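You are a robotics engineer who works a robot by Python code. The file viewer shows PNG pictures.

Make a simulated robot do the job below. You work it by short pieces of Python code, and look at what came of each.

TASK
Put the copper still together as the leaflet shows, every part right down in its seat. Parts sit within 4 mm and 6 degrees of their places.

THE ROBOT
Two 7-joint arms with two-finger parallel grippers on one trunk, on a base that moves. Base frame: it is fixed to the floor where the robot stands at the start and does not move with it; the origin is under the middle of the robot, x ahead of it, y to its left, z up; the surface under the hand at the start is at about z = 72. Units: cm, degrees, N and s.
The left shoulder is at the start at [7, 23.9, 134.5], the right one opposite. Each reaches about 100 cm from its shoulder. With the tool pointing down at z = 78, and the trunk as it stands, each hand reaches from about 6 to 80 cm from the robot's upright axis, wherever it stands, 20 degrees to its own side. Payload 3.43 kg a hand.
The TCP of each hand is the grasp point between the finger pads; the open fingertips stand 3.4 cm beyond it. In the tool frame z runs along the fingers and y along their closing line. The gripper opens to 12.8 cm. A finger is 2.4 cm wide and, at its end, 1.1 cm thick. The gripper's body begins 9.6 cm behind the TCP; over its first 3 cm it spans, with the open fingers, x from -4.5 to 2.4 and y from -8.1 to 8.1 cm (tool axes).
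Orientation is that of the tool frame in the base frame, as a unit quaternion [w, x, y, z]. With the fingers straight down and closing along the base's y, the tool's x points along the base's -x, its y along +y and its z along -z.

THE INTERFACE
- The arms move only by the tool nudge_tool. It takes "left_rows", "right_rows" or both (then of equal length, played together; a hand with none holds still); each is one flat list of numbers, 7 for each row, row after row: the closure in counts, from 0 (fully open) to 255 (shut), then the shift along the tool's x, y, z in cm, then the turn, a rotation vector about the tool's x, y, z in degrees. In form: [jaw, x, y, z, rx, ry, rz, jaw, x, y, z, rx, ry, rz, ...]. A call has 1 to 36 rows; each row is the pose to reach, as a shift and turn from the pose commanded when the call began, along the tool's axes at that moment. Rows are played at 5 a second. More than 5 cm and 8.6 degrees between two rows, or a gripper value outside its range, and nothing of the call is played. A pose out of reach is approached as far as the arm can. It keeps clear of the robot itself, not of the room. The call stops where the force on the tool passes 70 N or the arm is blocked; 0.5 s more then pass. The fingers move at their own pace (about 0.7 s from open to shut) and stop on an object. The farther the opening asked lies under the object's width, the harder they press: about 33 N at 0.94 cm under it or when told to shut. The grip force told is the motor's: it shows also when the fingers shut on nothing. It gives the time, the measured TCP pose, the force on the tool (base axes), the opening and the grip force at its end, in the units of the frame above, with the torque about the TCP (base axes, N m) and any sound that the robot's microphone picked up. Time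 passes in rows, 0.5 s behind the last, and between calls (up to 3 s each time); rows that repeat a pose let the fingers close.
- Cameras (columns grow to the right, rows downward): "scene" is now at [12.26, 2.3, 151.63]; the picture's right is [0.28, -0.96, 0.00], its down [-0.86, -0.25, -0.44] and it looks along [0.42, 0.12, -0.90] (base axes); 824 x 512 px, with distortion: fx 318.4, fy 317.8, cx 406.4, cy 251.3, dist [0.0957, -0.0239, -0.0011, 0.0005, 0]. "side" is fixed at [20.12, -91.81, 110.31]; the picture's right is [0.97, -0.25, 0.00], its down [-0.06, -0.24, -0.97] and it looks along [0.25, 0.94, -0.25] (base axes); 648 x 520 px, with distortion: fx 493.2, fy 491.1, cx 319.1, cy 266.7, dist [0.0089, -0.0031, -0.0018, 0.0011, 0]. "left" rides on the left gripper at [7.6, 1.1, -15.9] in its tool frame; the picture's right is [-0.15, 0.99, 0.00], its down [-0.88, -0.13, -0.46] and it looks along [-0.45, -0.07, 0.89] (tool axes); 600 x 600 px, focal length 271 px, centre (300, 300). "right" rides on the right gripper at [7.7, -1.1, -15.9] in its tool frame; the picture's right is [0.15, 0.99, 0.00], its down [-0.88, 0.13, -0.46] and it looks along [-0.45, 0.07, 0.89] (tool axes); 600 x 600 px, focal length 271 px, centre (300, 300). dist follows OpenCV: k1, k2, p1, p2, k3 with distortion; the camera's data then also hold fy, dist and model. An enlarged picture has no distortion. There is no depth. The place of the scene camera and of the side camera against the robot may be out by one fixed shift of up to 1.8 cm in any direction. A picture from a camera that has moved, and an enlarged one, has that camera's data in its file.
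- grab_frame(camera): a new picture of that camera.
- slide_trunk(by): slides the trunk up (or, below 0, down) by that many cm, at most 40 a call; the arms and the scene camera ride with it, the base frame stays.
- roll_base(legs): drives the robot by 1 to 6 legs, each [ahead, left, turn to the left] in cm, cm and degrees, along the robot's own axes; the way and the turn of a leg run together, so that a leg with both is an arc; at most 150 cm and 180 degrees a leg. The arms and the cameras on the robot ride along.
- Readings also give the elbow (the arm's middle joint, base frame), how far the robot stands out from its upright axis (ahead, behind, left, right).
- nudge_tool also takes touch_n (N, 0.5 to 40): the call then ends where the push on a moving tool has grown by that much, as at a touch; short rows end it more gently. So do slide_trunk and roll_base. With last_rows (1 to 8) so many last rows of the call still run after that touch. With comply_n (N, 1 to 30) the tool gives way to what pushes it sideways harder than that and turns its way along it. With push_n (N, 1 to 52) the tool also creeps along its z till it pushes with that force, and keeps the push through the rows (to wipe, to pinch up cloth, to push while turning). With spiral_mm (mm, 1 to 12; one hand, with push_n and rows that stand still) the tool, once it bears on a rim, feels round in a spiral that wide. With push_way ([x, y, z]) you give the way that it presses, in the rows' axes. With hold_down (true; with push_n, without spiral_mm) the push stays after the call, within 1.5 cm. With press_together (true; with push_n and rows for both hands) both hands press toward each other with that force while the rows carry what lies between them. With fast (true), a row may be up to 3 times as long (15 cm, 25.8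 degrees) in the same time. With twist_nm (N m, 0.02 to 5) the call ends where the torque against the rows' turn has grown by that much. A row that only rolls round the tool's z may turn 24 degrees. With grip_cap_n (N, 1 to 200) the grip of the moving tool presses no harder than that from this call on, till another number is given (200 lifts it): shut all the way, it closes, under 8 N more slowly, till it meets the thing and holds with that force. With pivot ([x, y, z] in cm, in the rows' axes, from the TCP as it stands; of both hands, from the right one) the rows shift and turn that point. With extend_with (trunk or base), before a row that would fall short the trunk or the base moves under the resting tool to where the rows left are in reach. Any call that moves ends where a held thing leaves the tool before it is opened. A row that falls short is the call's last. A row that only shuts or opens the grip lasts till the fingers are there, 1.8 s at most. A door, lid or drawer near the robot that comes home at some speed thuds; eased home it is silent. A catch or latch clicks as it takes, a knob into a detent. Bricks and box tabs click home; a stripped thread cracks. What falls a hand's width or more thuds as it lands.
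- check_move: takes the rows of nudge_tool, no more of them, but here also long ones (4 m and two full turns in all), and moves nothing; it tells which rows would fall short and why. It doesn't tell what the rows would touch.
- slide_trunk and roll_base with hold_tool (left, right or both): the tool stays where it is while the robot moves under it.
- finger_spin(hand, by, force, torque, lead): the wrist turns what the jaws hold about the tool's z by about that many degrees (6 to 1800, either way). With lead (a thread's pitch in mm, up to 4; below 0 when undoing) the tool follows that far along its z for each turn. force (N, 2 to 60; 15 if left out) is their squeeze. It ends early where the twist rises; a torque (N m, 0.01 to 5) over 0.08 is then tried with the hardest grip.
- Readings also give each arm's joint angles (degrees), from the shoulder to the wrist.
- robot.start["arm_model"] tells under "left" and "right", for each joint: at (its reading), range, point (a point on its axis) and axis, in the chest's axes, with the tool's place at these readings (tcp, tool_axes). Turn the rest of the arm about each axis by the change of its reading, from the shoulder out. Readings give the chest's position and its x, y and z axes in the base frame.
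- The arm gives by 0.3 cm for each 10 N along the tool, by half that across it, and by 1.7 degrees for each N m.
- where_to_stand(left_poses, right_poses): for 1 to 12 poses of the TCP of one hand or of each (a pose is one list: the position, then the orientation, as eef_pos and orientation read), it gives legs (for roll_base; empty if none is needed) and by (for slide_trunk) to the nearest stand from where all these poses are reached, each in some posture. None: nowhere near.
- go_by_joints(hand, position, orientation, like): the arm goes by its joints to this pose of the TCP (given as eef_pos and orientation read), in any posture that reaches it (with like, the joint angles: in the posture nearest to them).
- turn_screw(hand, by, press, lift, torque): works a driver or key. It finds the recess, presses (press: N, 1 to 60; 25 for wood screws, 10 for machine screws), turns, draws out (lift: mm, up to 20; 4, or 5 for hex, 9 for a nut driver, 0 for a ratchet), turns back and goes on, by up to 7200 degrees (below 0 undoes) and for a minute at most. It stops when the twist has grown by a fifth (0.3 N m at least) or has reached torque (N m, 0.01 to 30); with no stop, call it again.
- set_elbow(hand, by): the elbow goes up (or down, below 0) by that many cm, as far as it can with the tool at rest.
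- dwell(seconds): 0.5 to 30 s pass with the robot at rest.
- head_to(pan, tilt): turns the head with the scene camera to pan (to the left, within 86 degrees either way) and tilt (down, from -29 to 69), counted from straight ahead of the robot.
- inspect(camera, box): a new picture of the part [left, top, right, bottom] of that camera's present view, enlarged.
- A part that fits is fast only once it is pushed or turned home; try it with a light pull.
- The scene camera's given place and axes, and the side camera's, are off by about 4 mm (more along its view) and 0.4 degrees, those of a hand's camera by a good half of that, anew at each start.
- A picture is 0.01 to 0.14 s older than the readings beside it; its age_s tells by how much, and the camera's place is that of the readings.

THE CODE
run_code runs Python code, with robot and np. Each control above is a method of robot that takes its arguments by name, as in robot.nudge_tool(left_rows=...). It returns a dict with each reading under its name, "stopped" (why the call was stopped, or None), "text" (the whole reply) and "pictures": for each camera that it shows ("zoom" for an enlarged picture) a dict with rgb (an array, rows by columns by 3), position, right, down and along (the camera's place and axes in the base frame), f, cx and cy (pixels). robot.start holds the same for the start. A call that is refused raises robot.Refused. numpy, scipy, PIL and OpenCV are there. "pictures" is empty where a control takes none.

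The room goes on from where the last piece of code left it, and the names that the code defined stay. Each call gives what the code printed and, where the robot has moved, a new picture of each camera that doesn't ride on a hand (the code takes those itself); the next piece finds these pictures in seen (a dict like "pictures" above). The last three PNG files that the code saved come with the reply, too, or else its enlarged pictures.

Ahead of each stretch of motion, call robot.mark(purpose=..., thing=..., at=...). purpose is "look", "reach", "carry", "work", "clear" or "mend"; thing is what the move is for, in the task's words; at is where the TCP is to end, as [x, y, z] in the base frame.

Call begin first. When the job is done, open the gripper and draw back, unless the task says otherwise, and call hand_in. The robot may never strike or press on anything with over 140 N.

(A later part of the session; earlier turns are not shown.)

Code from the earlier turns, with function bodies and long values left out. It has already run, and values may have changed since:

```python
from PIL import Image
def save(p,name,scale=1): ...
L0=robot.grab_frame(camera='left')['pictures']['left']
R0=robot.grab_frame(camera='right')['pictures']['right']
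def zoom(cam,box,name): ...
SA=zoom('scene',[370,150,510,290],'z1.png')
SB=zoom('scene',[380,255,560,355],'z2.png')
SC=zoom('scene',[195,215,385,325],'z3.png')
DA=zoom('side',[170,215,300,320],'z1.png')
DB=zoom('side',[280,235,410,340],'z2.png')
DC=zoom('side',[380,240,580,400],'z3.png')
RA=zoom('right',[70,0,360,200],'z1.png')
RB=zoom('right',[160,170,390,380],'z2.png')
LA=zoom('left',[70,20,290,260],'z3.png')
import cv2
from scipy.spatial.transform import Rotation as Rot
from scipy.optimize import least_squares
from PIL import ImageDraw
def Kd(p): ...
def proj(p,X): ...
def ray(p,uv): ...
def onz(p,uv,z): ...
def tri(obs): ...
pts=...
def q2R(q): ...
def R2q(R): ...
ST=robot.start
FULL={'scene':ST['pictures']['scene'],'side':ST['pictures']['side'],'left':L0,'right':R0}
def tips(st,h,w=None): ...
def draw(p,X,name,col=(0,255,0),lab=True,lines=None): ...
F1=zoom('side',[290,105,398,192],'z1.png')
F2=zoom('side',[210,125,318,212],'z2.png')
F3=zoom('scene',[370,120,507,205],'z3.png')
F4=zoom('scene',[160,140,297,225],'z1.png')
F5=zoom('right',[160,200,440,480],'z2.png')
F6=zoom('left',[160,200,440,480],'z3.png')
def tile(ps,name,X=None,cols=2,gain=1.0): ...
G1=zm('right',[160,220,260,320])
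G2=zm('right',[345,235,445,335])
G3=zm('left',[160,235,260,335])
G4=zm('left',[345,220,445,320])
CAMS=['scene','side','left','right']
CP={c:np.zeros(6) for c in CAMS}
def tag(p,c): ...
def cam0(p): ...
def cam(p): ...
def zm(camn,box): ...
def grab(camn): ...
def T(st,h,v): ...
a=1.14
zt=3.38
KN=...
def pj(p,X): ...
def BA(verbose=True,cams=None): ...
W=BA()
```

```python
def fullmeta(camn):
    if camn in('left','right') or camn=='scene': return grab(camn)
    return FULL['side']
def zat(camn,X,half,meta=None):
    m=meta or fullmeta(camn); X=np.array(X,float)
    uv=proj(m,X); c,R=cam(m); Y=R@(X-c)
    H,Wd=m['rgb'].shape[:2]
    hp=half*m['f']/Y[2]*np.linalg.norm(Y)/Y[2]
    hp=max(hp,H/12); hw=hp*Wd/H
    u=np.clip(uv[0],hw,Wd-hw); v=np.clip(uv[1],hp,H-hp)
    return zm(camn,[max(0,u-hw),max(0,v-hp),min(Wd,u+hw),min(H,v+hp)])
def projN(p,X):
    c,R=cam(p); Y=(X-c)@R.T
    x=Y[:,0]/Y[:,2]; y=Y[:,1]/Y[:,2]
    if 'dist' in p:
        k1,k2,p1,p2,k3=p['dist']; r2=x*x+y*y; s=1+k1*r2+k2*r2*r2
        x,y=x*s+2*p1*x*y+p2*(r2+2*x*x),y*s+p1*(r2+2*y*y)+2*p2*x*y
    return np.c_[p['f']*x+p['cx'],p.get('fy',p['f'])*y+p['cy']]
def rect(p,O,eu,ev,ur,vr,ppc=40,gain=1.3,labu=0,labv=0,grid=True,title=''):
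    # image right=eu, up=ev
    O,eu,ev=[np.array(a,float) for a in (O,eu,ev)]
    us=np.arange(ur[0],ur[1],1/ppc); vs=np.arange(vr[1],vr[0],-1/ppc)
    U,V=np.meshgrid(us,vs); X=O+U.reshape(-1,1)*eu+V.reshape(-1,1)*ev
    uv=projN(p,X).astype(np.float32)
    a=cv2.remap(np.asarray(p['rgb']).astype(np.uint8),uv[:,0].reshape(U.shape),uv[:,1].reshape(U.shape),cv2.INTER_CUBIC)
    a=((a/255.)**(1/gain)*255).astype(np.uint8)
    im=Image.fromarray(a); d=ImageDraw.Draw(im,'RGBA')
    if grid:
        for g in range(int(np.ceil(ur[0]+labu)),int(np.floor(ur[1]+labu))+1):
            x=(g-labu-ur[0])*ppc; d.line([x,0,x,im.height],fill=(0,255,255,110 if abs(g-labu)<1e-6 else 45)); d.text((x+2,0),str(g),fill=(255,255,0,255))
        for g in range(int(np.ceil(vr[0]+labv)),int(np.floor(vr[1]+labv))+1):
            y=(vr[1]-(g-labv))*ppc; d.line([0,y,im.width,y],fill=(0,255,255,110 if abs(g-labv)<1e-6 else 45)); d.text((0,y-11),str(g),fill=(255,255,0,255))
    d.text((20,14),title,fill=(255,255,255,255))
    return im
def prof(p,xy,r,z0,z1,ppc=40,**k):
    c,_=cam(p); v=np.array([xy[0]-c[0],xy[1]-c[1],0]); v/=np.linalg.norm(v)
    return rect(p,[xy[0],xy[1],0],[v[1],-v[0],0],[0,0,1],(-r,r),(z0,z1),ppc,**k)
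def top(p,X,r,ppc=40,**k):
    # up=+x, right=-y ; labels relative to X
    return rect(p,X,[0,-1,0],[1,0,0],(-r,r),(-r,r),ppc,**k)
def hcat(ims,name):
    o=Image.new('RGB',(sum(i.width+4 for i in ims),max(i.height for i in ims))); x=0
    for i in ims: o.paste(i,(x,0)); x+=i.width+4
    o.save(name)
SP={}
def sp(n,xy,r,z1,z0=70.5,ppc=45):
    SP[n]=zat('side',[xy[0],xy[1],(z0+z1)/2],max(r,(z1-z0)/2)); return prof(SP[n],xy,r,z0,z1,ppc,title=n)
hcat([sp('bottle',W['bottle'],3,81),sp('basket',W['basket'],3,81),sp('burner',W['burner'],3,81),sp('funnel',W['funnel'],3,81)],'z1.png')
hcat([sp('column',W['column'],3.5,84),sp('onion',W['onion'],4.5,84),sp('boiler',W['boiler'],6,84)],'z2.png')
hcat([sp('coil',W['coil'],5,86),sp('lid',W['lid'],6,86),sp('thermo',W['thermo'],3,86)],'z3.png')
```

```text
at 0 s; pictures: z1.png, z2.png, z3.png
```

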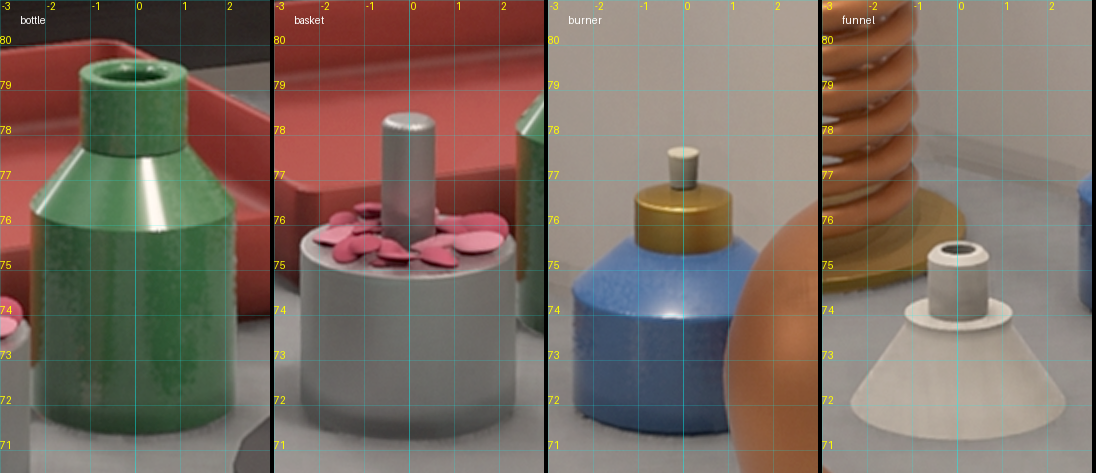

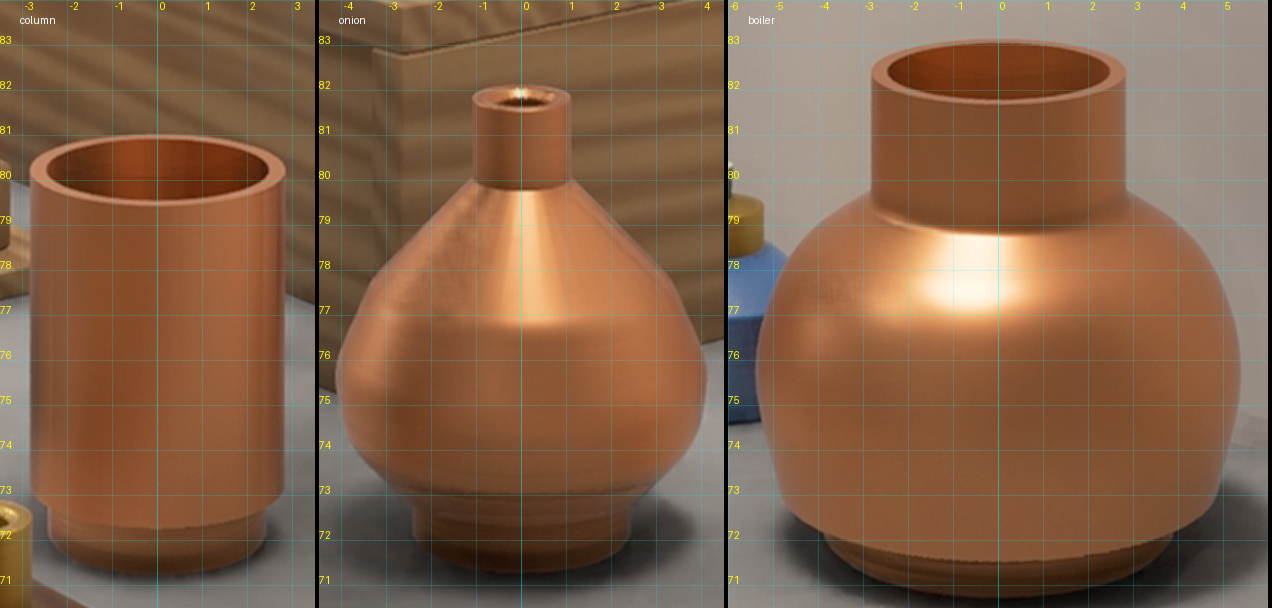

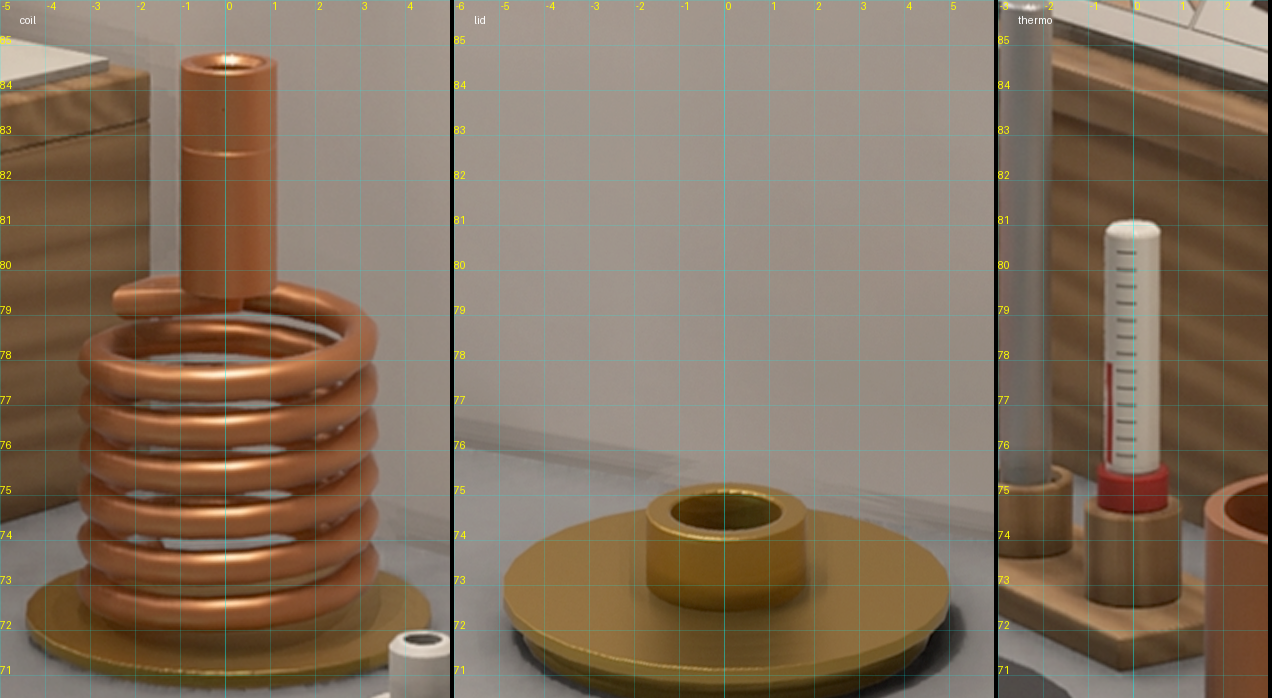

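```python
SC0=FULL['scene']
print('ring1',onz(SC,(650,371),73.5),onz(LA,(214,434),73.5))
print('ring2',onz(SC0,(544,224),73.5),onz(DC,(342,378),73.5))
print('can',tri([(SC0,(588,276)),(DC,(115,310))]))
r1=onz(SC,(650,371),73.5); r2=onz(SC0,(544,224),73.5); cn=tri([(SC0,(588,276)),(DC,(115,310))])[0]
hcat([sp('ring1',r1,8.5,77,z0=68.5,ppc=60)],'z1.png')
hcat([sp('ring2',r2,8.5,77,z0=68.5,ppc=60)],'z2.png')
hcat([sp('can',cn,6.5,84,z0=68.5),sp('sock',W['sock_c_r'],3,78,z0=71,ppc=90)],'z3.png')
```

```text
ring1 [31.47 23.46 73.5 ] [31.05 23.64 73.5 ]
ring2 [ 67.12 -22.29  73.5 ] [ 67.43 -22.18  73.5 ]
can (array([ 49.67, -30.37,  82.53]), [0.13, 0.13])
at 0 s; pictures: z1.png, z2.png, z3.png
```

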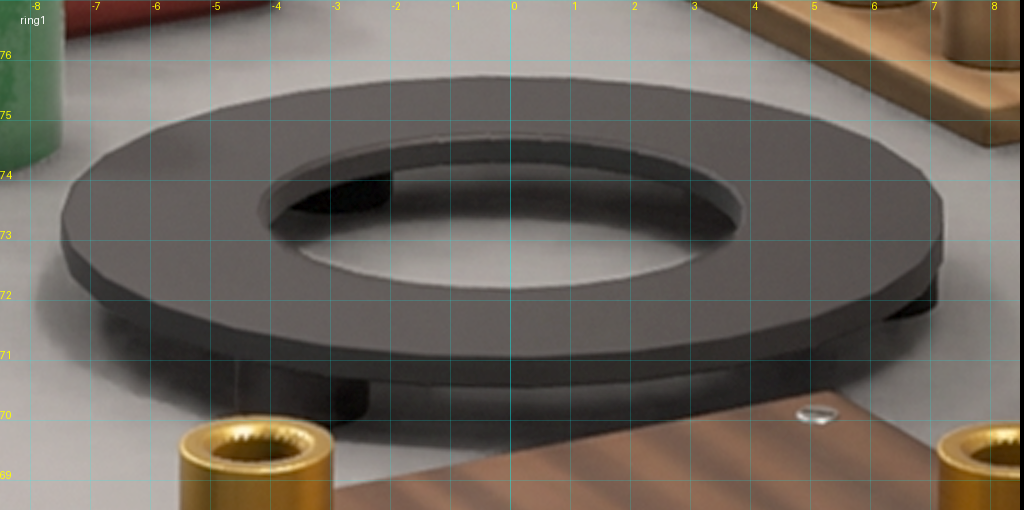

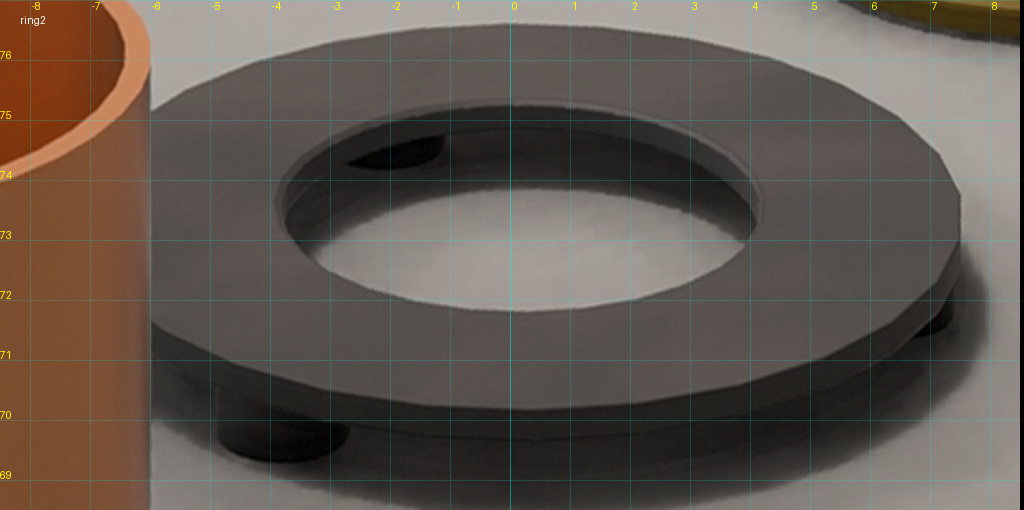

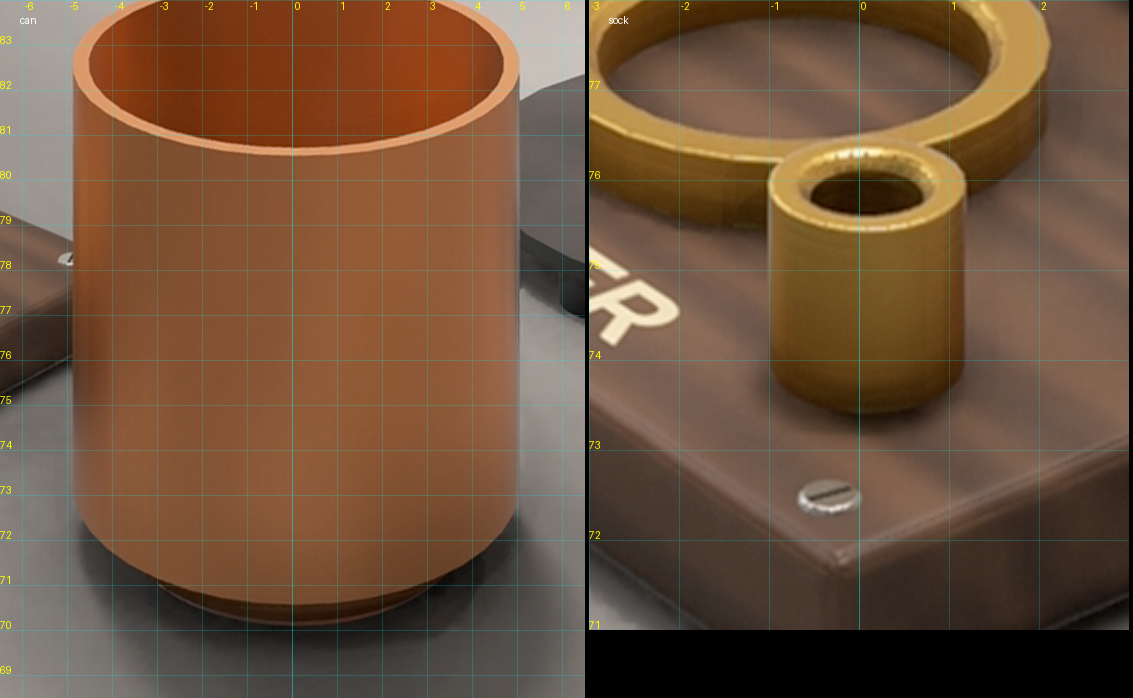

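```python
from scipy.ndimage import map_coordinates, gaussian_filter
TH=np.radians(23.0); EV=np.array([np.cos(TH),np.sin(TH),0]); EU=np.array([np.sin(TH),-np.cos(TH),0])
def uv_(X): return np.array([X@EU,X@EV,X[2]])
print('table corners',[uv_(onz(SC0,q,72)) for q in[(556,150),(635,336),(375,166)]],uv_(onz(FULL['side'],(623,350),72)),uv_(onz(FULL['side'],(413,478),72)))
print('wall foot',[uv_(onz(SC0,q,0)) for q in[(600,240),(660,234)]])
print('box',uv_(onz(SA,(162,297),72)))
for n in ['burner','boiler','lid','coil','funnel','bottle','basket','thermo','rod6','sock_b_l']: print(n,uv_(W[n]))
qd=[0,0,1,0]
for h,P in [('left',(75.3,12.8,76)),('right',(75.3,12.8,76)),('right',(84,-15.5,77)),('right',(76,1,82)),('left',(76,1,82)),('left',(67.4,8.6,78)),('right',(67.4,8.6,78)),('left',(68.4,20.9,84)),('right',(67.3,-22.3,76))]:
    r=robot.where_to_stand(**{h+'_poses':[list(P)+qd]}); print(h,P,r['text'])
```

```text
table corners [array([59.03, 80.06, 72.  ]), array([59.01, 21.24, 72.  ]), array([ 0.97, 80.72, 72.  ])] [58.84 79.02 72.  ] [59.62 20.77 72.  ]
wall foot [array([112.93,  79.36,   0.  ]), array([143.48,  79.31,   0.  ])]
box [-1.79 56.97 72.  ]
burner [17.64 74.28 77.59]
boiler [28.83 70.32 82.41]
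lid [47.12 71.23 74.66]
coil [ 7.52 71.11 84.6 ]
funnel [18.4  65.4  75.36]
bottle [-21.52  33.2   79.38]
basket [-17.47  26.36  78.31]
thermo [-14.65  51.34  80.9 ]
rod6 [-41.59  51.29  81.26]
sock_b_l [ 4.54 26.44 75.95]
left (75.3, 12.8, 76) legs: [[15.0, 0.0, 0.0]]
by: -10.0
right (75.3, 12.8, 76) legs: [[15.0, 15.0, 0.0]]
by: -20.0
right (84, -15.5, 77) legs: [[22.5, -7.5, 0.0]]
by: -10.0
right (76, 1, 82) legs: [[15.0, 7.5, 0.0]]
by: -10.0
left (76, 1, 82) legs: [[15.0, -7.5, 0.0]]
by: -10.0
left (67.4, 8.6, 78) legs: [[15.0, 0.0, 0.0]]
by: 0.0
right (67.4, 8.6, 78) legs: [[15.0, 7.5, 0.0]]
by: 0.0
left (68.4, 20.9, 84) legs: [[7.5, 0.0, 0.0]]
by: 0.0
right (67.3, -22.3, 76) legs: [[7.5, 0.0, 0.0]]
by: -10.0
at 0 s; pictures: scene, side
```

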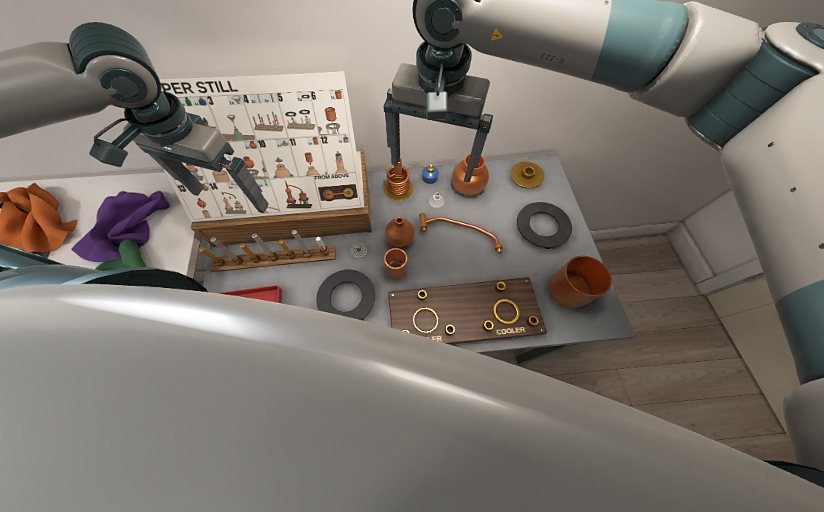

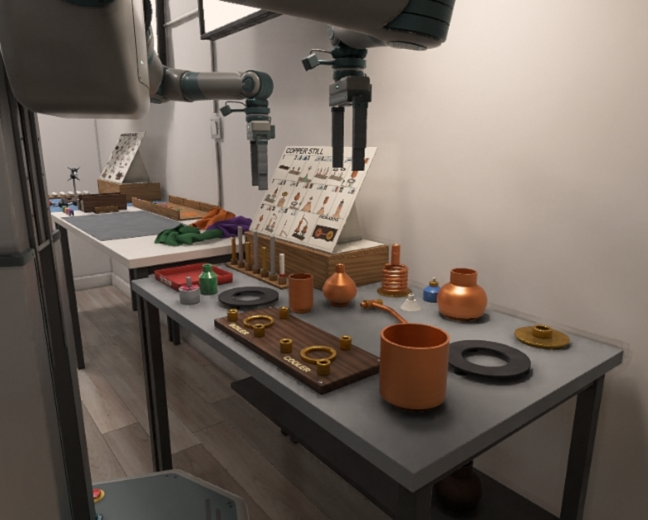

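```python
pr=np.array(ST['right_eef_pos'])
H1=zat('side',pr+[-2,0,12],19)
H2=zat('scene',pr+[0,0,12],17)
a=rect(H1,pr,[1,0,0],[0,0,1],(-14,10),(-5,32),18,gain=1.8,title='x-z')
b=rect(H2,pr+[-2.4,0,0],[0,-1,0],[0,0,1],(-12,12),(-5,32),18,gain=1.5,title='y-z at x=2.4')
c=rect(H2,pr+[-8,0,0],[0,-1,0],[0,0,1],(-12,12),(-5,32),18,gain=1.5,title='y-z at x=8')
hcat([a,b,c],'z1.png')
P1=zm('side',[150,240,260,330]); save(P1,'z2.png')
```

```text
at 0 s; pictures: z1.png, z2.png
```

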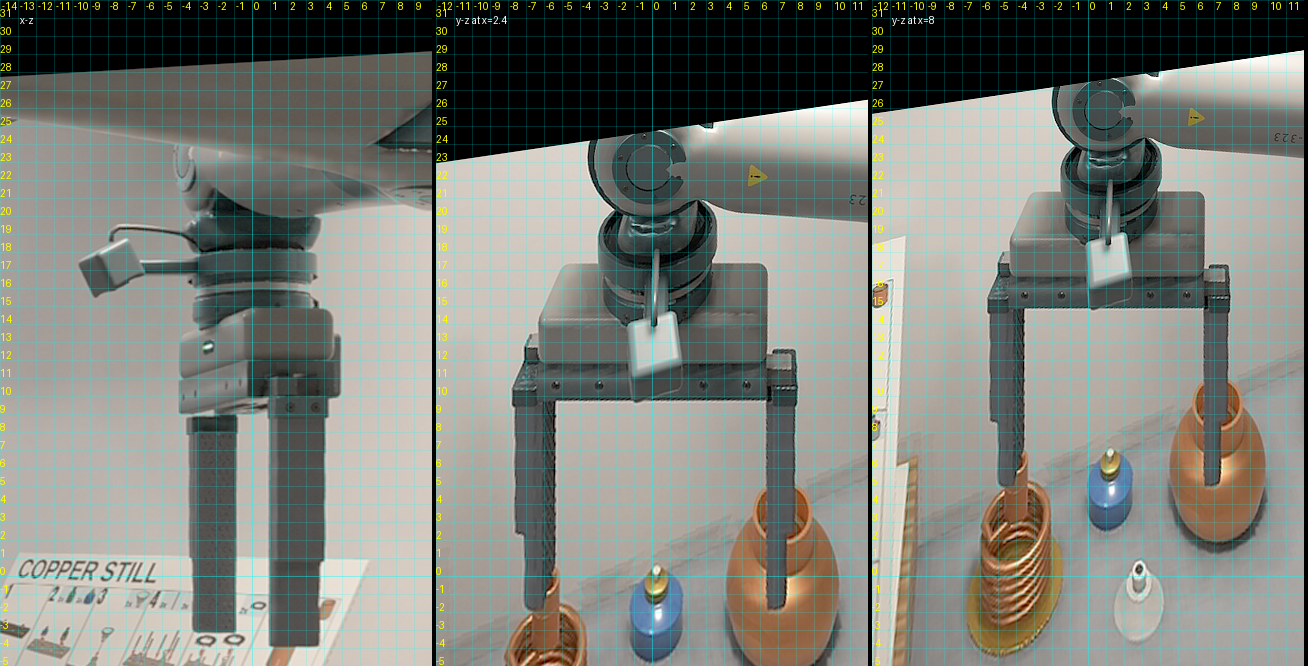

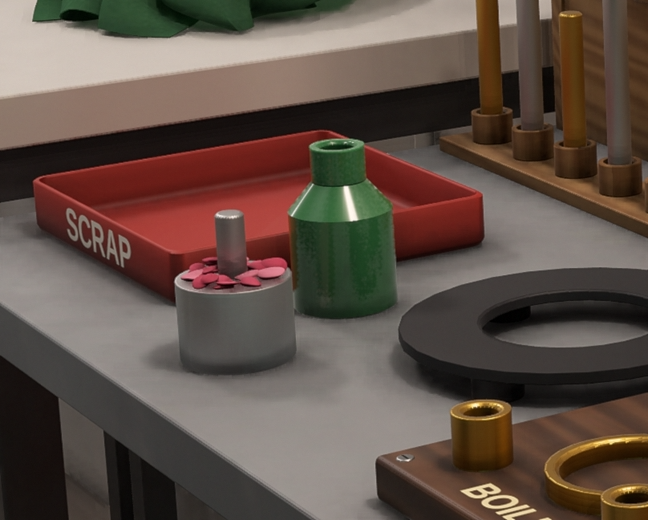

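```python
def circ(c,r,n=60,a0=0,a1=360,R=None):
    a=np.radians(np.linspace(a0,a1,n,endpoint=(a1-a0<360)))
    P=np.c_[r*np.cos(a),r*np.sin(a),0*a]
    if R is not None: P=P@R.T
    return P+np.array(c,float)
def edgepts(p,P,w,sig=1.0):
    # P: 3D curve points; returns edge pixels along normals
    key='_g%.1f'%sig
    if key not in p: p[key]=[gaussian_filter(np.asarray(p['rgb'])[:,:,i].astype(float)**0.7,sig) for i in range(3)]
    uv=projN(p,P); t=np.gradient(uv,axis=0); t/=np.linalg.norm(t,axis=1)[:,None]+1e-9; n=np.c_[t[:,1],-t[:,0]]
    s=np.arange(-w,w+.01,0.25); Q=uv[:,None,:]+s[None,:,None]*n[:,None,:]
    g=sum(np.gradient(map_coordinates(ch,[Q[...,1],Q[...,0]],order=1,mode='nearest'),axis=1)**2 for ch in p[key])**.5
    k=g.argmax(1); H,Wd=p['rgb'].shape[:2]
    ok=(k>0)&(k<len(s)-1)&(g.max(1)>0.12)&(uv[:,0]>w)&(uv[:,0]<Wd-w)&(uv[:,1]>w)&(uv[:,1]<H-w)
    return Q[np.arange(len(k)),k],n,ok
def fitc(views,c,r,free='xyzr',ws=(0.2,0.12,0.08),R=None,n=80):
    # views: list of pic or (pic,a0,a1)
    views=[v if isinstance(v,tuple) else (v,0,360) for v in views]
    x=np.r_[np.array(c,float),r]; idx=['xyzr'.index(k) for k in free]
    for w in ws:
        E=[]
        for p,a0,a1 in views:
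            ppc=p['f']/np.linalg.norm(x[:3]-cam(p)[0])
            E.append(edgepts(p,circ(x[:3],x[3],n,a0,a1,R),max(1.5,w*ppc)))
        def f(y):
            z=x.copy(); z[idx]=y
            return np.concatenate([(((projN(p,circ(z[:3],z[3],n,a0,a1,R))-e)*nn).sum(1))[ok] for (p,a0,a1),(e,nn,ok) in zip(views,E)])
        s=least_squares(f,x[idx],loss='cauchy',f_scale=0.6); x[idx]=s.x
    return x,round(float(np.median(np.abs(s.fun))),2),len(s.fun)
print('leaflet',uv_(tri([(SC0,(345,71)),(FULL['side'],(378,148))])[0]),uv_(tri([(SC0,(364,203)),(FULL['side'],(332,251))])[0]))
SK={}
for n in ['sock_b_far','sock_b_r','sock_b_l','sock_c_far','sock_c_l','sock_c_r']:
    X=W[n].copy(); X[2]=75.87
    vs=[zat('right',X,2,R0),zat('side',X,2)]
    if n!='sock_b_l': vs.append(zat('scene',X,2,SC0))
    if n.startswith('sock_b'): vs.append(zat('left',X,2,L0))
    SK[n]=vs
    x,e,k=fitc(vs,X,1.09); print(n,x,e,k,[fitc([v],x[:3],x[3],'xy')[0][:2]-x[:2] for v in vs]); W[n]=x[:3]
hcat([top(v,W['sock_b_far'],2,70) for v in SK['sock_b_far']],'z1.png')
hcat([top(v,W['sock_c_l'],2,70) for v in SK['sock_c_l']],'z2.png')
```

```text
leaflet [ -2.34  73.61 108.28] [-2.58 59.03 83.06]
sock_b_far [36.64  4.85 75.8   1.04] 0.49 277 [array([ 0.06, -0.04]), array([0.05, 0.08]), array([-0.01, -0.  ]), array([-0.09,  0.08])]
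numpy/_core/fromnumeric.py:3860: RuntimeWarning: Mean of empty slice.
  return _methods._mean(a, axis=axis, dtype=dtype,
numpy/_core/_methods.py:144: RuntimeWarning: invalid value encountered in scalar divide
  ret = ret.dtype.type(ret / rcount)
sock_b_r [30.28 -3.73 75.86  1.05] 0.55 184 [array([ 0., -0.]), array([0.01, 0.02]), array([-0.09,  0.01]), array([0., 0.])]
sock_b_l [26.08  6.11 75.87  1.06] 0.59 147 [array([-0.,  0.]), array([0.03, 0.09]), array([-0.09,  0.18])]
sock_c_far [ 44.52 -13.47  75.89   1.06] 0.46 212 [array([0., 0.]), array([0.03, 0.01]), array([-0.09, -0.01])]
sock_c_l [ 33.9  -12.2   75.9    1.07] 0.63 199 [array([0., 0.]), array([ 0.03, -0.01]), array([-0.11, -0.02])]
sock_c_r [ 38.12 -22.02  75.93   1.09] 0.44 184 [array([-0.,  0.]), array([ 0.03, -0.01]), array([-0.14, -0.04])]
at 0 s; pictures: z1.png, z2.png
```

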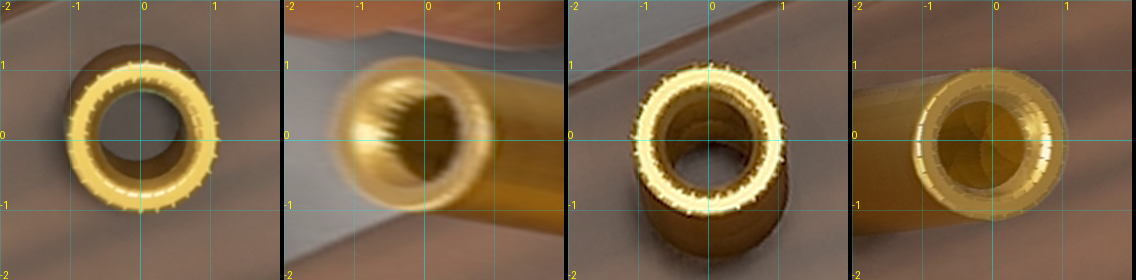

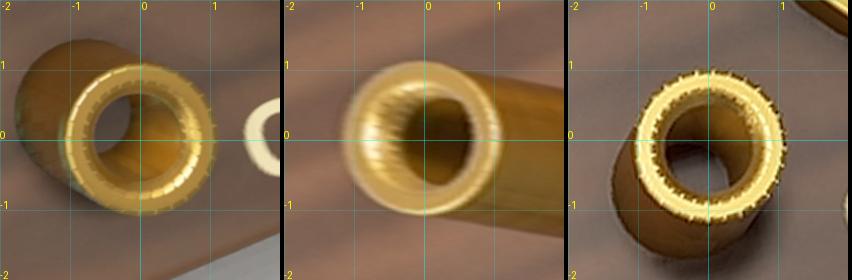

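```python
SN=['sock_b_far','sock_b_l','sock_b_r','sock_c_far','sock_c_l','sock_c_r']
def pattern(x):
    cx,cy,th,rr,D=x; th=np.radians(th); ev=np.array([np.cos(th),np.sin(th)]); eu=np.array([np.sin(th),-np.cos(th)]); o=[]
    for s in(-1,1):
        c=np.array([cx,cy])+s*D/2*eu
        for a in(0,120,240): o.append(c+rr*np.array([np.cos(th+np.radians(a)),np.sin(th+np.radians(a))]))
    return np.array(o),np.array([cx,cy])-D/2*eu,np.array([cx,cy])+D/2*eu
s=least_squares(lambda x:(pattern(x)[0]-np.array([W[n][:2] for n in SN])).ravel(),[35,-7,23,6.2,20]); print(s.x,s.fun); PAT=s.x
SOCK,CB,CC=pattern(PAT); print(SOCK,CB,CC)
for nm,c,r in(('B',CB,2.95),('C',CC,2.95)):
    X=np.r_[c,74.8]; vs=[zat('right',X,4,R0),zat('side',X,4),zat('scene',X,4,SC0)]
    print(nm,fitc(vs,X,r,ws=(0.25,0.15,0.08)))
    hcat([top(v,X,3.6,55) for v in vs],'z1.png' if nm=='B' else 'z2.png')
RG={}
for nm,X,cs in(('ring1',r1,['left','right','side','scene']),('ring2',r2,['side','scene','right'])):
    vs=[zat(c,X,8.5,FULL[c]) for c in cs]; RG[nm]=vs
    x,e,k=fitc(vs,np.r_[X[:2],73.42],7.33,ws=(0.35,0.2,0.1),n=150); print(nm,x,e,k,[fitc([v],x[:3],x[3],'xy',n=150)[0][:2]-x[:2] for v in vs]); W[nm]=x[:3]
hcat([top(RG[n][i],np.r_[W[n][:2],72.0],8,40,gain=2.2) for n,i in(('ring1',2),('ring2',0))],'z3.png')
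```

```text
[34.92 -6.74 23.22  6.17 19.92] [ 0.03 -0.01 -0.02 -0.01 -0.02  0.02 -0.    0.01  0.01 -0.   -0.    0.  ]
[[ 36.66   4.84]
 [ 26.06   6.1 ]
 [ 30.27  -3.71]
 [ 44.51 -13.46]
 [ 33.91 -12.2 ]
 [ 38.12 -22.02]] [31.    2.41] [ 38.85 -15.89]
B (array([30.99,  2.4 , 74.56,  3.04]), 0.64, 192)
C (array([ 38.85, -15.9 ,  74.74,   3.07]), 0.43, 184)
ring1 [31.35 23.5  73.52  7.34] 0.48 537 [array([0.01, 0.02]), array([-0.01, -0.04]), array([-0.  ,  0.04]), array([-0.01, -0.  ])]
ring2 [ 67.22 -22.27  73.62   7.31] 0.62 353 [array([ 0.11, -0.02]), array([-0.05, -0.01]), array([0.01, 0.  ])]
at 0 s; pictures: z1.png, z2.png, z3.png
```

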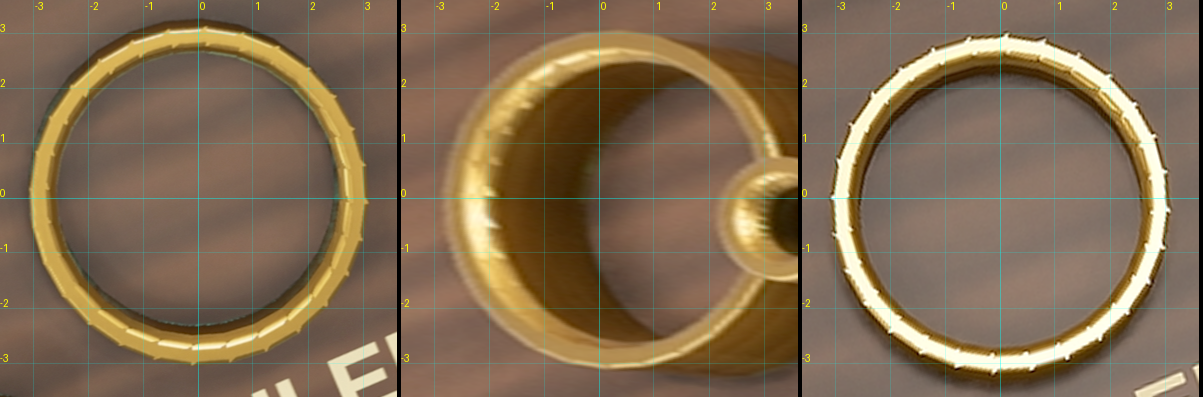

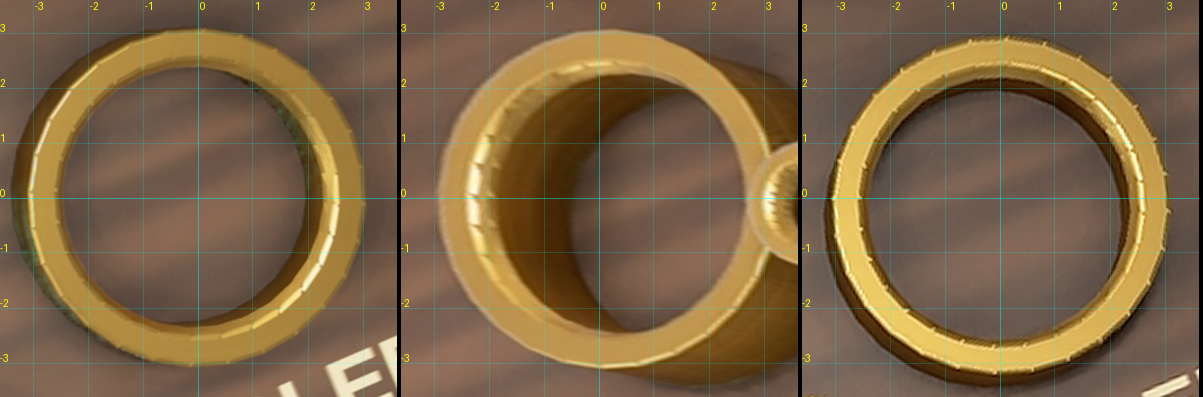

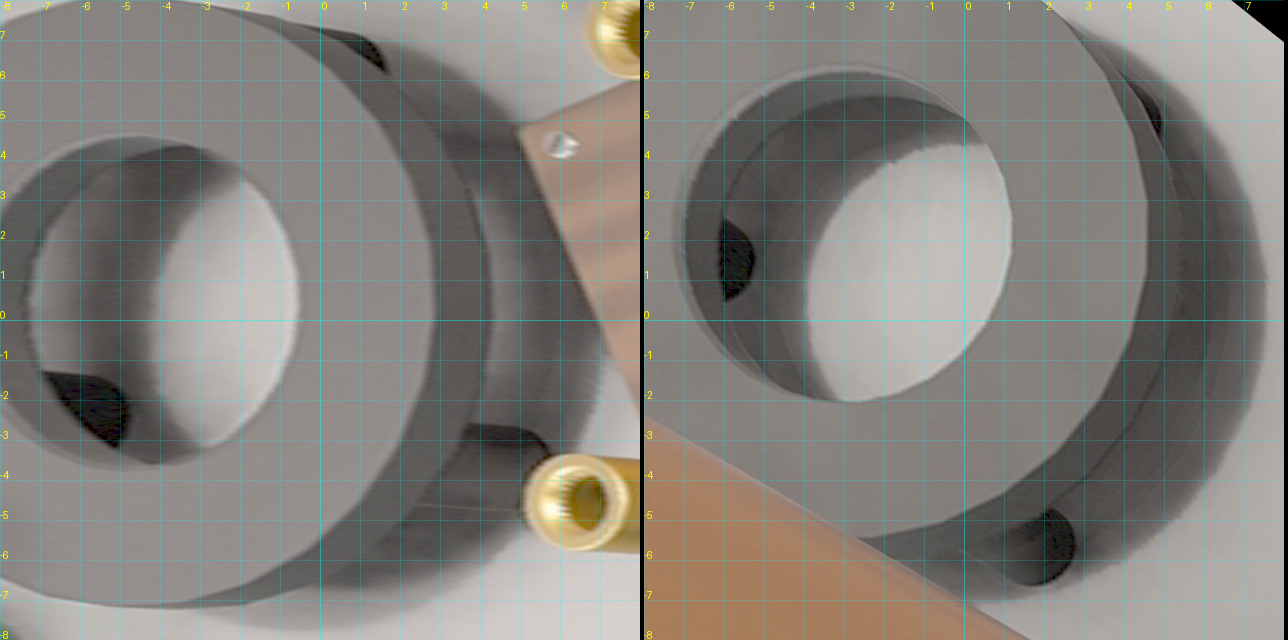

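```python
import warnings; warnings.filterwarnings('ignore')
from scipy.spatial.transform import Slerp
RD=np.diag([-1.,1,-1])
def Rx(a): return Rot.from_euler('x',a,degrees=True).as_matrix()
def Ry(a): return Rot.from_euler('y',a,degrees=True).as_matrix()
def Rz(a): return Rot.from_euler('z',a,degrees=True).as_matrix()
def ori(yaw=0,tilt=0,side=0): return Rz(yaw)@Ry(-tilt)@Rx(side)@RD
def rv(R): return np.degrees(Rot.from_matrix(R).as_rotvec())
def cnt(w): return float(np.clip(255*(1-w/12.8),0,255))
S=dict(ST); JAW={'left':0.,'right':0.}; LOG=[]
def pose(h): return np.array(S[h+'_eef_pos'],float),q2R(S[h+'_orientation'])
Z=np.array([0,0,1.])
def V(*a): return np.array(a,float)
def wp(p,R=None,j=None,v=20,w=36,hold=0): return dict(p=np.array(p,float),R=R,j=j,v=v,w=w,hold=hold)
def traj(h,wps,start=None,win=0.4,dur=None,delay=0):
    p,R,j=start or (*pose(h),JAW[h]); ts=[0];P=[p];Rs=[R];J=[j]
    if delay: ts.append(delay);P.append(p);Rs.append(R);J.append(j)
    for w in wps:
        R2=Rs[-1] if w['R'] is None else w['R']; j2=J[-1] if w['j'] is None else w['j']
        dt=max(np.linalg.norm(w['p']-P[-1])/w['v'],np.linalg.norm(rv(Rs[-1].T@R2))/w['w'],0.02)
        ts.append(ts[-1]+dt);P.append(w['p']);Rs.append(R2);J.append(j2)
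        if w['hold']: ts.append(ts[-1]+w['hold']);P.append(w['p']);Rs.append(R2);J.append(j2)
    ts=np.array(ts); n=int(np.ceil((ts[-1]+win)/0.2-1e-6)); n=max(n,dur or 0); ts*=(n*0.2-win)/ts[-1]
    P=np.array(P); sl=Slerp(ts,Rot.from_matrix(np.array(Rs))); out=[]
    for k in range(1,n+1):
        t=np.clip(np.linspace(k*0.2-win,k*0.2,9),0,ts[-1])
        out.append((np.array([np.interp(t,ts,P[:,i]).mean() for i in range(3)]),sl(t).mean().as_matrix(),float(np.interp(t,ts,J).mean())))
    return out
def rows(h,tr,base=None):
    p0,R0_=base or pose(h); o=[]
    for p,R,j in tr: o+=[round(j)]+[round(float(x),3) for x in R0_.T@(p-p0)]+[round(float(x),3) for x in rv(R0_.T@R)]
    return o
def upd(r):
    S.update({k:v for k,v in r.items() if k not in('pictures',)}); LOG.append(r['text']); return r
def show(hs=('left','right')):
    for h in hs:
        p,R=pose(h); print(h,'p',p,'z',R[:,2].round(3).tolist(),'w',S[h+'_gripper_width'],'grip',S[h+'_finger_force'],'F',S[h+'_contact_force'],'M',S[h+'_moment'],'q',S[h+'_joint angles'],'elb',S[h+'_elbow'])
    print('t',S['time'],'stopped',S['stopped'],'chest',S['chest position'],'base',S['robot x, y, heading'],[l for l in S['text'].split('\n') if ':' not in l or 'sound' in l.lower() or 'heard' in l.lower()])
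def go(left=None,right=None,quiet=False,**k):
    trs={h:t for h,t in(('left',left),('right',right)) if t}
    n=max(len(t) for t in trs.values()); assert n<=36,n
    args={h+'_rows':rows(h,t+[t[-1]]*(n-len(t))) for h,t in trs.items()}
    r=upd(robot.nudge_tool(**args,**k))
    for h,t in trs.items():
        JAW[h]=t[-1][2]; p,R=pose(h)
        if not quiet: print(h,n,'rows; err',p-t[-1][0],'deg',rv(R@t[-1][1].T))
    if not quiet: show(trs)
    return r
def chk(left=None,right=None):
    trs={h:t for h,t in(('left',left),('right',right)) if t}
    n=max(len(t) for t in trs.values()); ix=np.unique(np.linspace(0,n-1,min(n,36)).round().astype(int))
    r=robot.check_move(**{h+'_rows':rows(h,[(t+[t[-1]]*n)[i] for i in ix]) for h,t in trs.items()}); print(n,'rows:',r['text']); return r
# ---- clearance model
def boxpts(x,y,z,s=0.8):
    g=[np.linspace(a,b,max(2,int(np.ceil((b-a)/s))+1)) for a,b in(x,y,z)]
    P=np.array(np.meshgrid(*g,indexing='ij')).reshape(3,-1).T
    m=sum((P[:,i]==g[i][0])|(P[:,i]==g[i][-1]) for i in range(3))>0
    return P[m]
def cylpts(r,z0,z1,c=(0,0)): return np.vstack([circ([c[0],c[1],z],r,max(12,int(r*8))) for z in np.linspace(z0,z1,max(2,int(z1-z0)+1))])
BODY=np.vstack([boxpts((-3.3,2.4),(-6.6,6.6),(-14.5,-9.6),1.1),boxpts((-4.5,-3.3),(-6.6,6.6),(-12.6,-9.6),1.1),cylpts(3.6,-20,-14.5),cylpts(4.8,-28,-20),boxpts((6.2,9.9),(-2.5,2.5),(-19.5,-15.3),1.2),boxpts((3,7),(-1,1),(-19.5,-16.5),1.2)])
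def handpts(w):
    o=[BODY]
    for s in(-1,1):
        for P in(boxpts((-1.2,1.2),(w/2,w/2+1.1),(-1.2,3.4),0.6),boxpts((-1.3,1.3),(w/2,w/2+1.7),(-9.6,-1.2))): o.append(P*[1,s,1])
    return np.vstack(o)
PROF={'bottle':[(2.25,0,4.4),(1.8,4.4,5.5),(1.18,5.5,7.4)],'basket':[(2.35,0,3.8),(.6,3.8,6.3)],'burner':[(2.45,0,2.5),(1.9,2.5,3.4),(1.07,3.4,4.7),(.35,4.7,5.6)],
'funnel':[(2.38,0,.7),(1.9,.7,1.4),(1.3,1.4,2.05),(.67,2.05,3.4)],'funnel_up':[(.67,0,1.35),(1.3,1.35,2),(1.9,2,2.7),(2.38,2.7,3.4)],'column':[(2.42,0,1),(2.83,1,8.2)],'onion':[(2.42,0,1),(4.12,1,6),(2.9,6,7.2),(1.8,7.2,8),(1.08,8,9.8)],
'boiler':[(3.85,0,1),(5.38,1,6.3),(4.5,6.3,7.6),(2.83,7.6,10.4)],'coil':[(4.5,0,.4),(3.35,.4,7.9),(1.06,7.9,12.6)],'lid':[(4.95,0,1.05),(1.77,1.05,2.7)],'can':[(3.85,0,.8),(4.97,.8,10.55)],
'ring':[(7.35,0,1.5)],'sieve':[(2.35,0,.3),(.6,.3,2.4)],'steel':[(.6,0,12.4)],'brass':[(.6,0,8.4)],'thermo':[(.78,0,2.7),(.6,2.7,8.1)],'sock':[(1.07,0,2.0)]}
OBJ={n:[n,V(W[n][0],W[n][1],72)] for n in['bottle','basket','burner','funnel','column','onion','boiler','coil','lid','sieve']}
OBJ['can']=['can',V(cn[0],cn[1],72)]; OBJ['thermo']=['thermo',V(*W['thermo'][:2],72.85)]
for n in('ring1','ring2'): OBJ[n]=['ring',V(*W[n][:2],72)]
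for i in range(1,7): OBJ['rod%d'%i]=['steel' if i%2 else 'brass',V(*W['rod%d'%i][:2],72.85)]
for i in range(6): OBJ['sock%d'%i]=['sock',V(*SOCK[i],73.87)]
tr1,tr2=uv_(onz(LA,(282,38),74.4)),uv_(onz(LA,(485,349),74.4)); print('tray',tr1,tr2)
BOX={'table':((-47,59),(21,80),(60,72)),'wall':((-200,200),(79.5,100),(0,250)),'stand':((-44,-1.8),(57,79),(72,82.5)),'board':((2,38),(22,38.2),(72,73.87)),'tray':((-44,tr1[0]+.2),(tr1[1]-.3,tr2[1]+.3),(72,74.6)),'rack':((-44,-12.5),(49.5,53.2),(72,74.8))}
ARMP=[onz(RB,q,72.8) for q in[(64,147),(75,180),(100,210),(170,240),(305,261),(370,237),(369,198),(384,272)]]
ARMP=np.vstack([np.linspace(a,b,8) for a,b in zip(ARMP[:-1],ARMP[1:])])
def sdf(P,skip=()):
    o={}
    for n,(k,c) in OBJ.items():
        if n in skip: continue
        rr=np.hypot(P[:,0]-c[0],P[:,1]-c[1]); m=1e9
        if rr.min()>14: continue
        for r,z0,z1 in PROF[k]:
            a=rr-r; b=np.maximum(c[2]+z0-P[:,2],P[:,2]-c[2]-z1)
            m=min(m,(np.hypot(np.maximum(a,0),np.maximum(b,0))+np.minimum(np.maximum(a,b),0)).min())
        o[n]=m
    Q=np.c_[P@EU,P@EV,P[:,2]]
    for n,b in BOX.items():
        if n in skip: continue
        b=np.array(b); d=np.maximum(b[:,0]-Q,Q-b[:,1]); o[n]=(np.linalg.norm(np.maximum(d,0),axis=1)+np.minimum(d.max(1),0)).min()
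    t=V(14.6,25.2)/np.hypot(14.6,25.2); a=(Q[:,1]-59)*t[0]+(Q[:,2]-83)*t[1]; nn=-(Q[:,1]-59)*t[1]+(Q[:,2]-83)*t[0]
    d=np.c_[np.maximum(-44-Q[:,0],Q[:,0]+2.3),np.maximum(-1-a,a-29.3),np.maximum(nn,-20-nn)]; o['leaflet']=(np.linalg.norm(np.maximum(d,0),axis=1)+np.minimum(d.max(1),0)).min()
    if ARMP is not None and 'arm' not in skip:
        Pl=P[P[:,2]<ARMP[:,2].max()+6]
        if len(Pl): o['arm']=np.linalg.norm(Pl[:,None]-ARMP[None],axis=2).min()-0.8
    return o
HELD={'left':None,'right':None}  # (name,kind,R_obj_in_tool,p_obj_in_tool,width)
def objpts(k): return np.vstack([cylpts(r,a,b) for r,a,b in PROF[k]])
def clear(h,tr,skip=(),lim=2.0,held=True):
    best={}; H=HELD[h]
    tt=[(*pose(h),JAW[h])]+list(tr) if np.linalg.norm(pose(h)[0]-tr[0][0])<5.1 else list(tr)
    for i in range(len(tt)-1):
        for f in(0.5,1):
            p=tt[i][0]*(1-f)+tt[i+1][0]*f; R=Rot.from_matrix([tt[i][1],tt[i+1][1]]).mean([1-f+1e-9,f]).as_matrix(); w=12.8*(1-tt[i+1][2]/255)
            if H: w=max(w,H['w'])
            sk=tuple(skip)+((H['name'],) if H else ())
            sets=[('hand',handpts(w))]
            if H and held: sets.append(('held',(H['pts'] if 'pts' in H else objpts(H['kind']))@H['R'].T+H['p']))
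            for lab,P in sets:
                for n,d in sdf(P@R.T+p,sk).items():
                    if d<best.get((lab,n),(lim,))[0]: best[(lab,n)]=(round(float(d),2),i)
    print(h,'clear:',sorted([(v,k) for k,v in best.items()]))
def grip_pose(c,ztip,R): return V(c[0],c[1],ztip)-3.4*R[:,2]
RL=ori(-10); gL=grip_pose(W['bottle'],74.4,RL)
RR=ori(25,15); gR=grip_pose(W['funnel'],74.45,RR)
tL=traj('left',[wp(gL+[1,1,13],RL,cnt(6.5)),wp(gL+[0,0,7],v=12)]); tR=traj('right',[wp(gR+[-1.5,0,10],RR,cnt(3.5)),wp(gR+[0,0,4],v=12)])
tL2=traj('left',[wp(gL,v=8)],start=tL[-1]); tR2=traj('right',[wp(gR,v=8)],start=tR[-1])
clear('left',tL+tL2); clear('right',tR+tR2); chk(tL+tL2,tR+tR2)
```

```text
tray [-25.73  27.2   74.4 ] [-26.25  42.68  74.4 ]
left clear: [((-0.2, 16), ('hand', 'tray')), ((1.0, 16), ('hand', 'bottle')), ((1.28, 16), ('hand', 'basket'))]
right clear: [((0.6, 15), ('hand', 'funnel'))]
17 rows: left hand would fall short: row 5, 6, 7, 8, 9, 10 (row 5: joint 4 at its end (1 is at the shoulder); short by 3.4 cm and 2.0 degrees; another posture of the arm reaches the last pose; with extend_with the robot looks for a place from which the rows are in reach)
at 0 s; pictures: scene, side
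```

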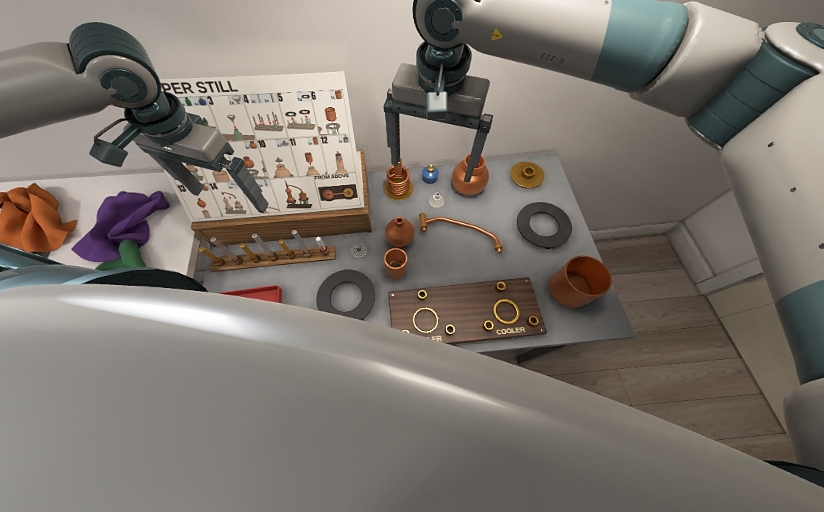

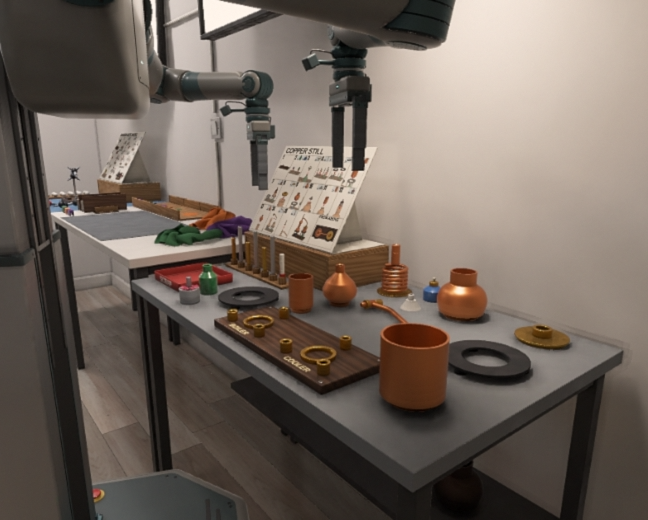

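```python
AM=ST['arm_model']
def fk(h,q):
    m=AM[h]; R=np.eye(3); t=np.zeros(3); P=[]
    for i in range(7):
        a=np.array(m['axis'][i]); a=a/np.linalg.norm(a); p=np.array(m['point'][i]); P.append(R@p+t)
        Ri=Rot.from_rotvec(a*np.radians(q[i]-m['at'][i])).as_matrix(); t=t+R@(p-Ri@p); R=R@Ri
    return R@np.array(m['tcp'])+t,R@np.array(m['tool_axes']).T,np.array(P)
for e in(2,10,20,30,40,60,130,140,144):
    q=list(AM['left']['at']); q[3]=e; P=fk('left',q)[2]; print(e,round(np.linalg.norm(P[5]-P[1]),1),end='; ')
def wd(h,p,R,dz=0):
    c=np.array(S['chest position']); A=np.array(S['chest axes']).T
    return np.linalg.norm(p-23.6*R[:,2]-(c+A@np.array(AM[h]['point'][1])+[0,0,dz]))
RL=ori(-25); gL=grip_pose(W['bottle'],74.9,RL)
tL=traj('left',[wp(V(28,38,92),ori(-15),cnt(8)),wp(gL+[0.5,.3,7.5],RL,cnt(6)),wp(gL+[0,0,5],v=10)])
tL2=traj('left',[wp(gL,v=8)],start=tL[-1])
print([round(wd('left',p,R)) for p,R,j in tL]);print([round(wd('right',p,R)) for p,R,j in tR+tR2])
clear('left',tL+tL2); chk(tL+tL2,tR+tR2)
# the carry that follows
RLp=ori(-25); pL=V(*CC,73.87+gL[2]-72)
tL3=traj('left',[wp(gL+[0,0,6],v=12),wp(V(28,22,88)),wp(V(33,3,88)),wp(pL+[0,0,6.5],RLp),wp(pL+[0,0,2],v=10),wp(pL)],start=tL2[-1])
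tR3=traj('right',[wp(gR+[0,0,6],v=12),wp(gR+[-4,-6,16]),wp(V(60,-34,97),ori(0,10))],start=tR2[-1])
print([round(wd('left',p,R)) for p,R,j in tL3])
n=max(len(tL),len(tR)); pad=lambda t,n:t+[t[-1]]*(n-len(t))
chk(pad(tL,n)+tL2+tL3,pad(tR,n)+pad(tR2,len(tL2))+tR3)
```

```text
2 76.6; 10 76.8; 20 76.5; 30 75.6; 40 74.2; 60 69.7; 130 39.1; 140 33.4; 144 31.1; [39, 37, 35, 33, 32, 31, 31, 32, 32, 33]
[55, 56, 57, 59, 60, 62, 64, 66, 67, 68, 69, 69, 69, 70, 70, 70]
left clear: [((0.48, 15), ('hand', 'tray')), ((0.75, 13), ('hand', 'bottle')), ((1.36, 14), ('hand', 'basket'))]
16 rows: left hand would fall short: row 6, 7 (row 6: joint 4 at its end (1 is at the shoulder); short by 1.0 cm and 1.0 degrees; another posture of the arm reaches the last pose; with extend_with the robot looks for a place from which the rows are in reach)
[36, 35, 33, 32, 31, 31, 31, 32, 34, 36, 38, 40, 43, 46, 49, 53, 55, 57, 58, 59, 60]
38 rows: left hand would fall short: row 6, 7, 21, 22 (row 6: joint 4 at its end (1 is at the shoulder); short by 1.0 cm and 1.0 degrees; another posture of the arm reaches the last pose; with extend_with the robot looks for a place from which the rows are in reach)
at 0 s; pictures: scene, side
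```

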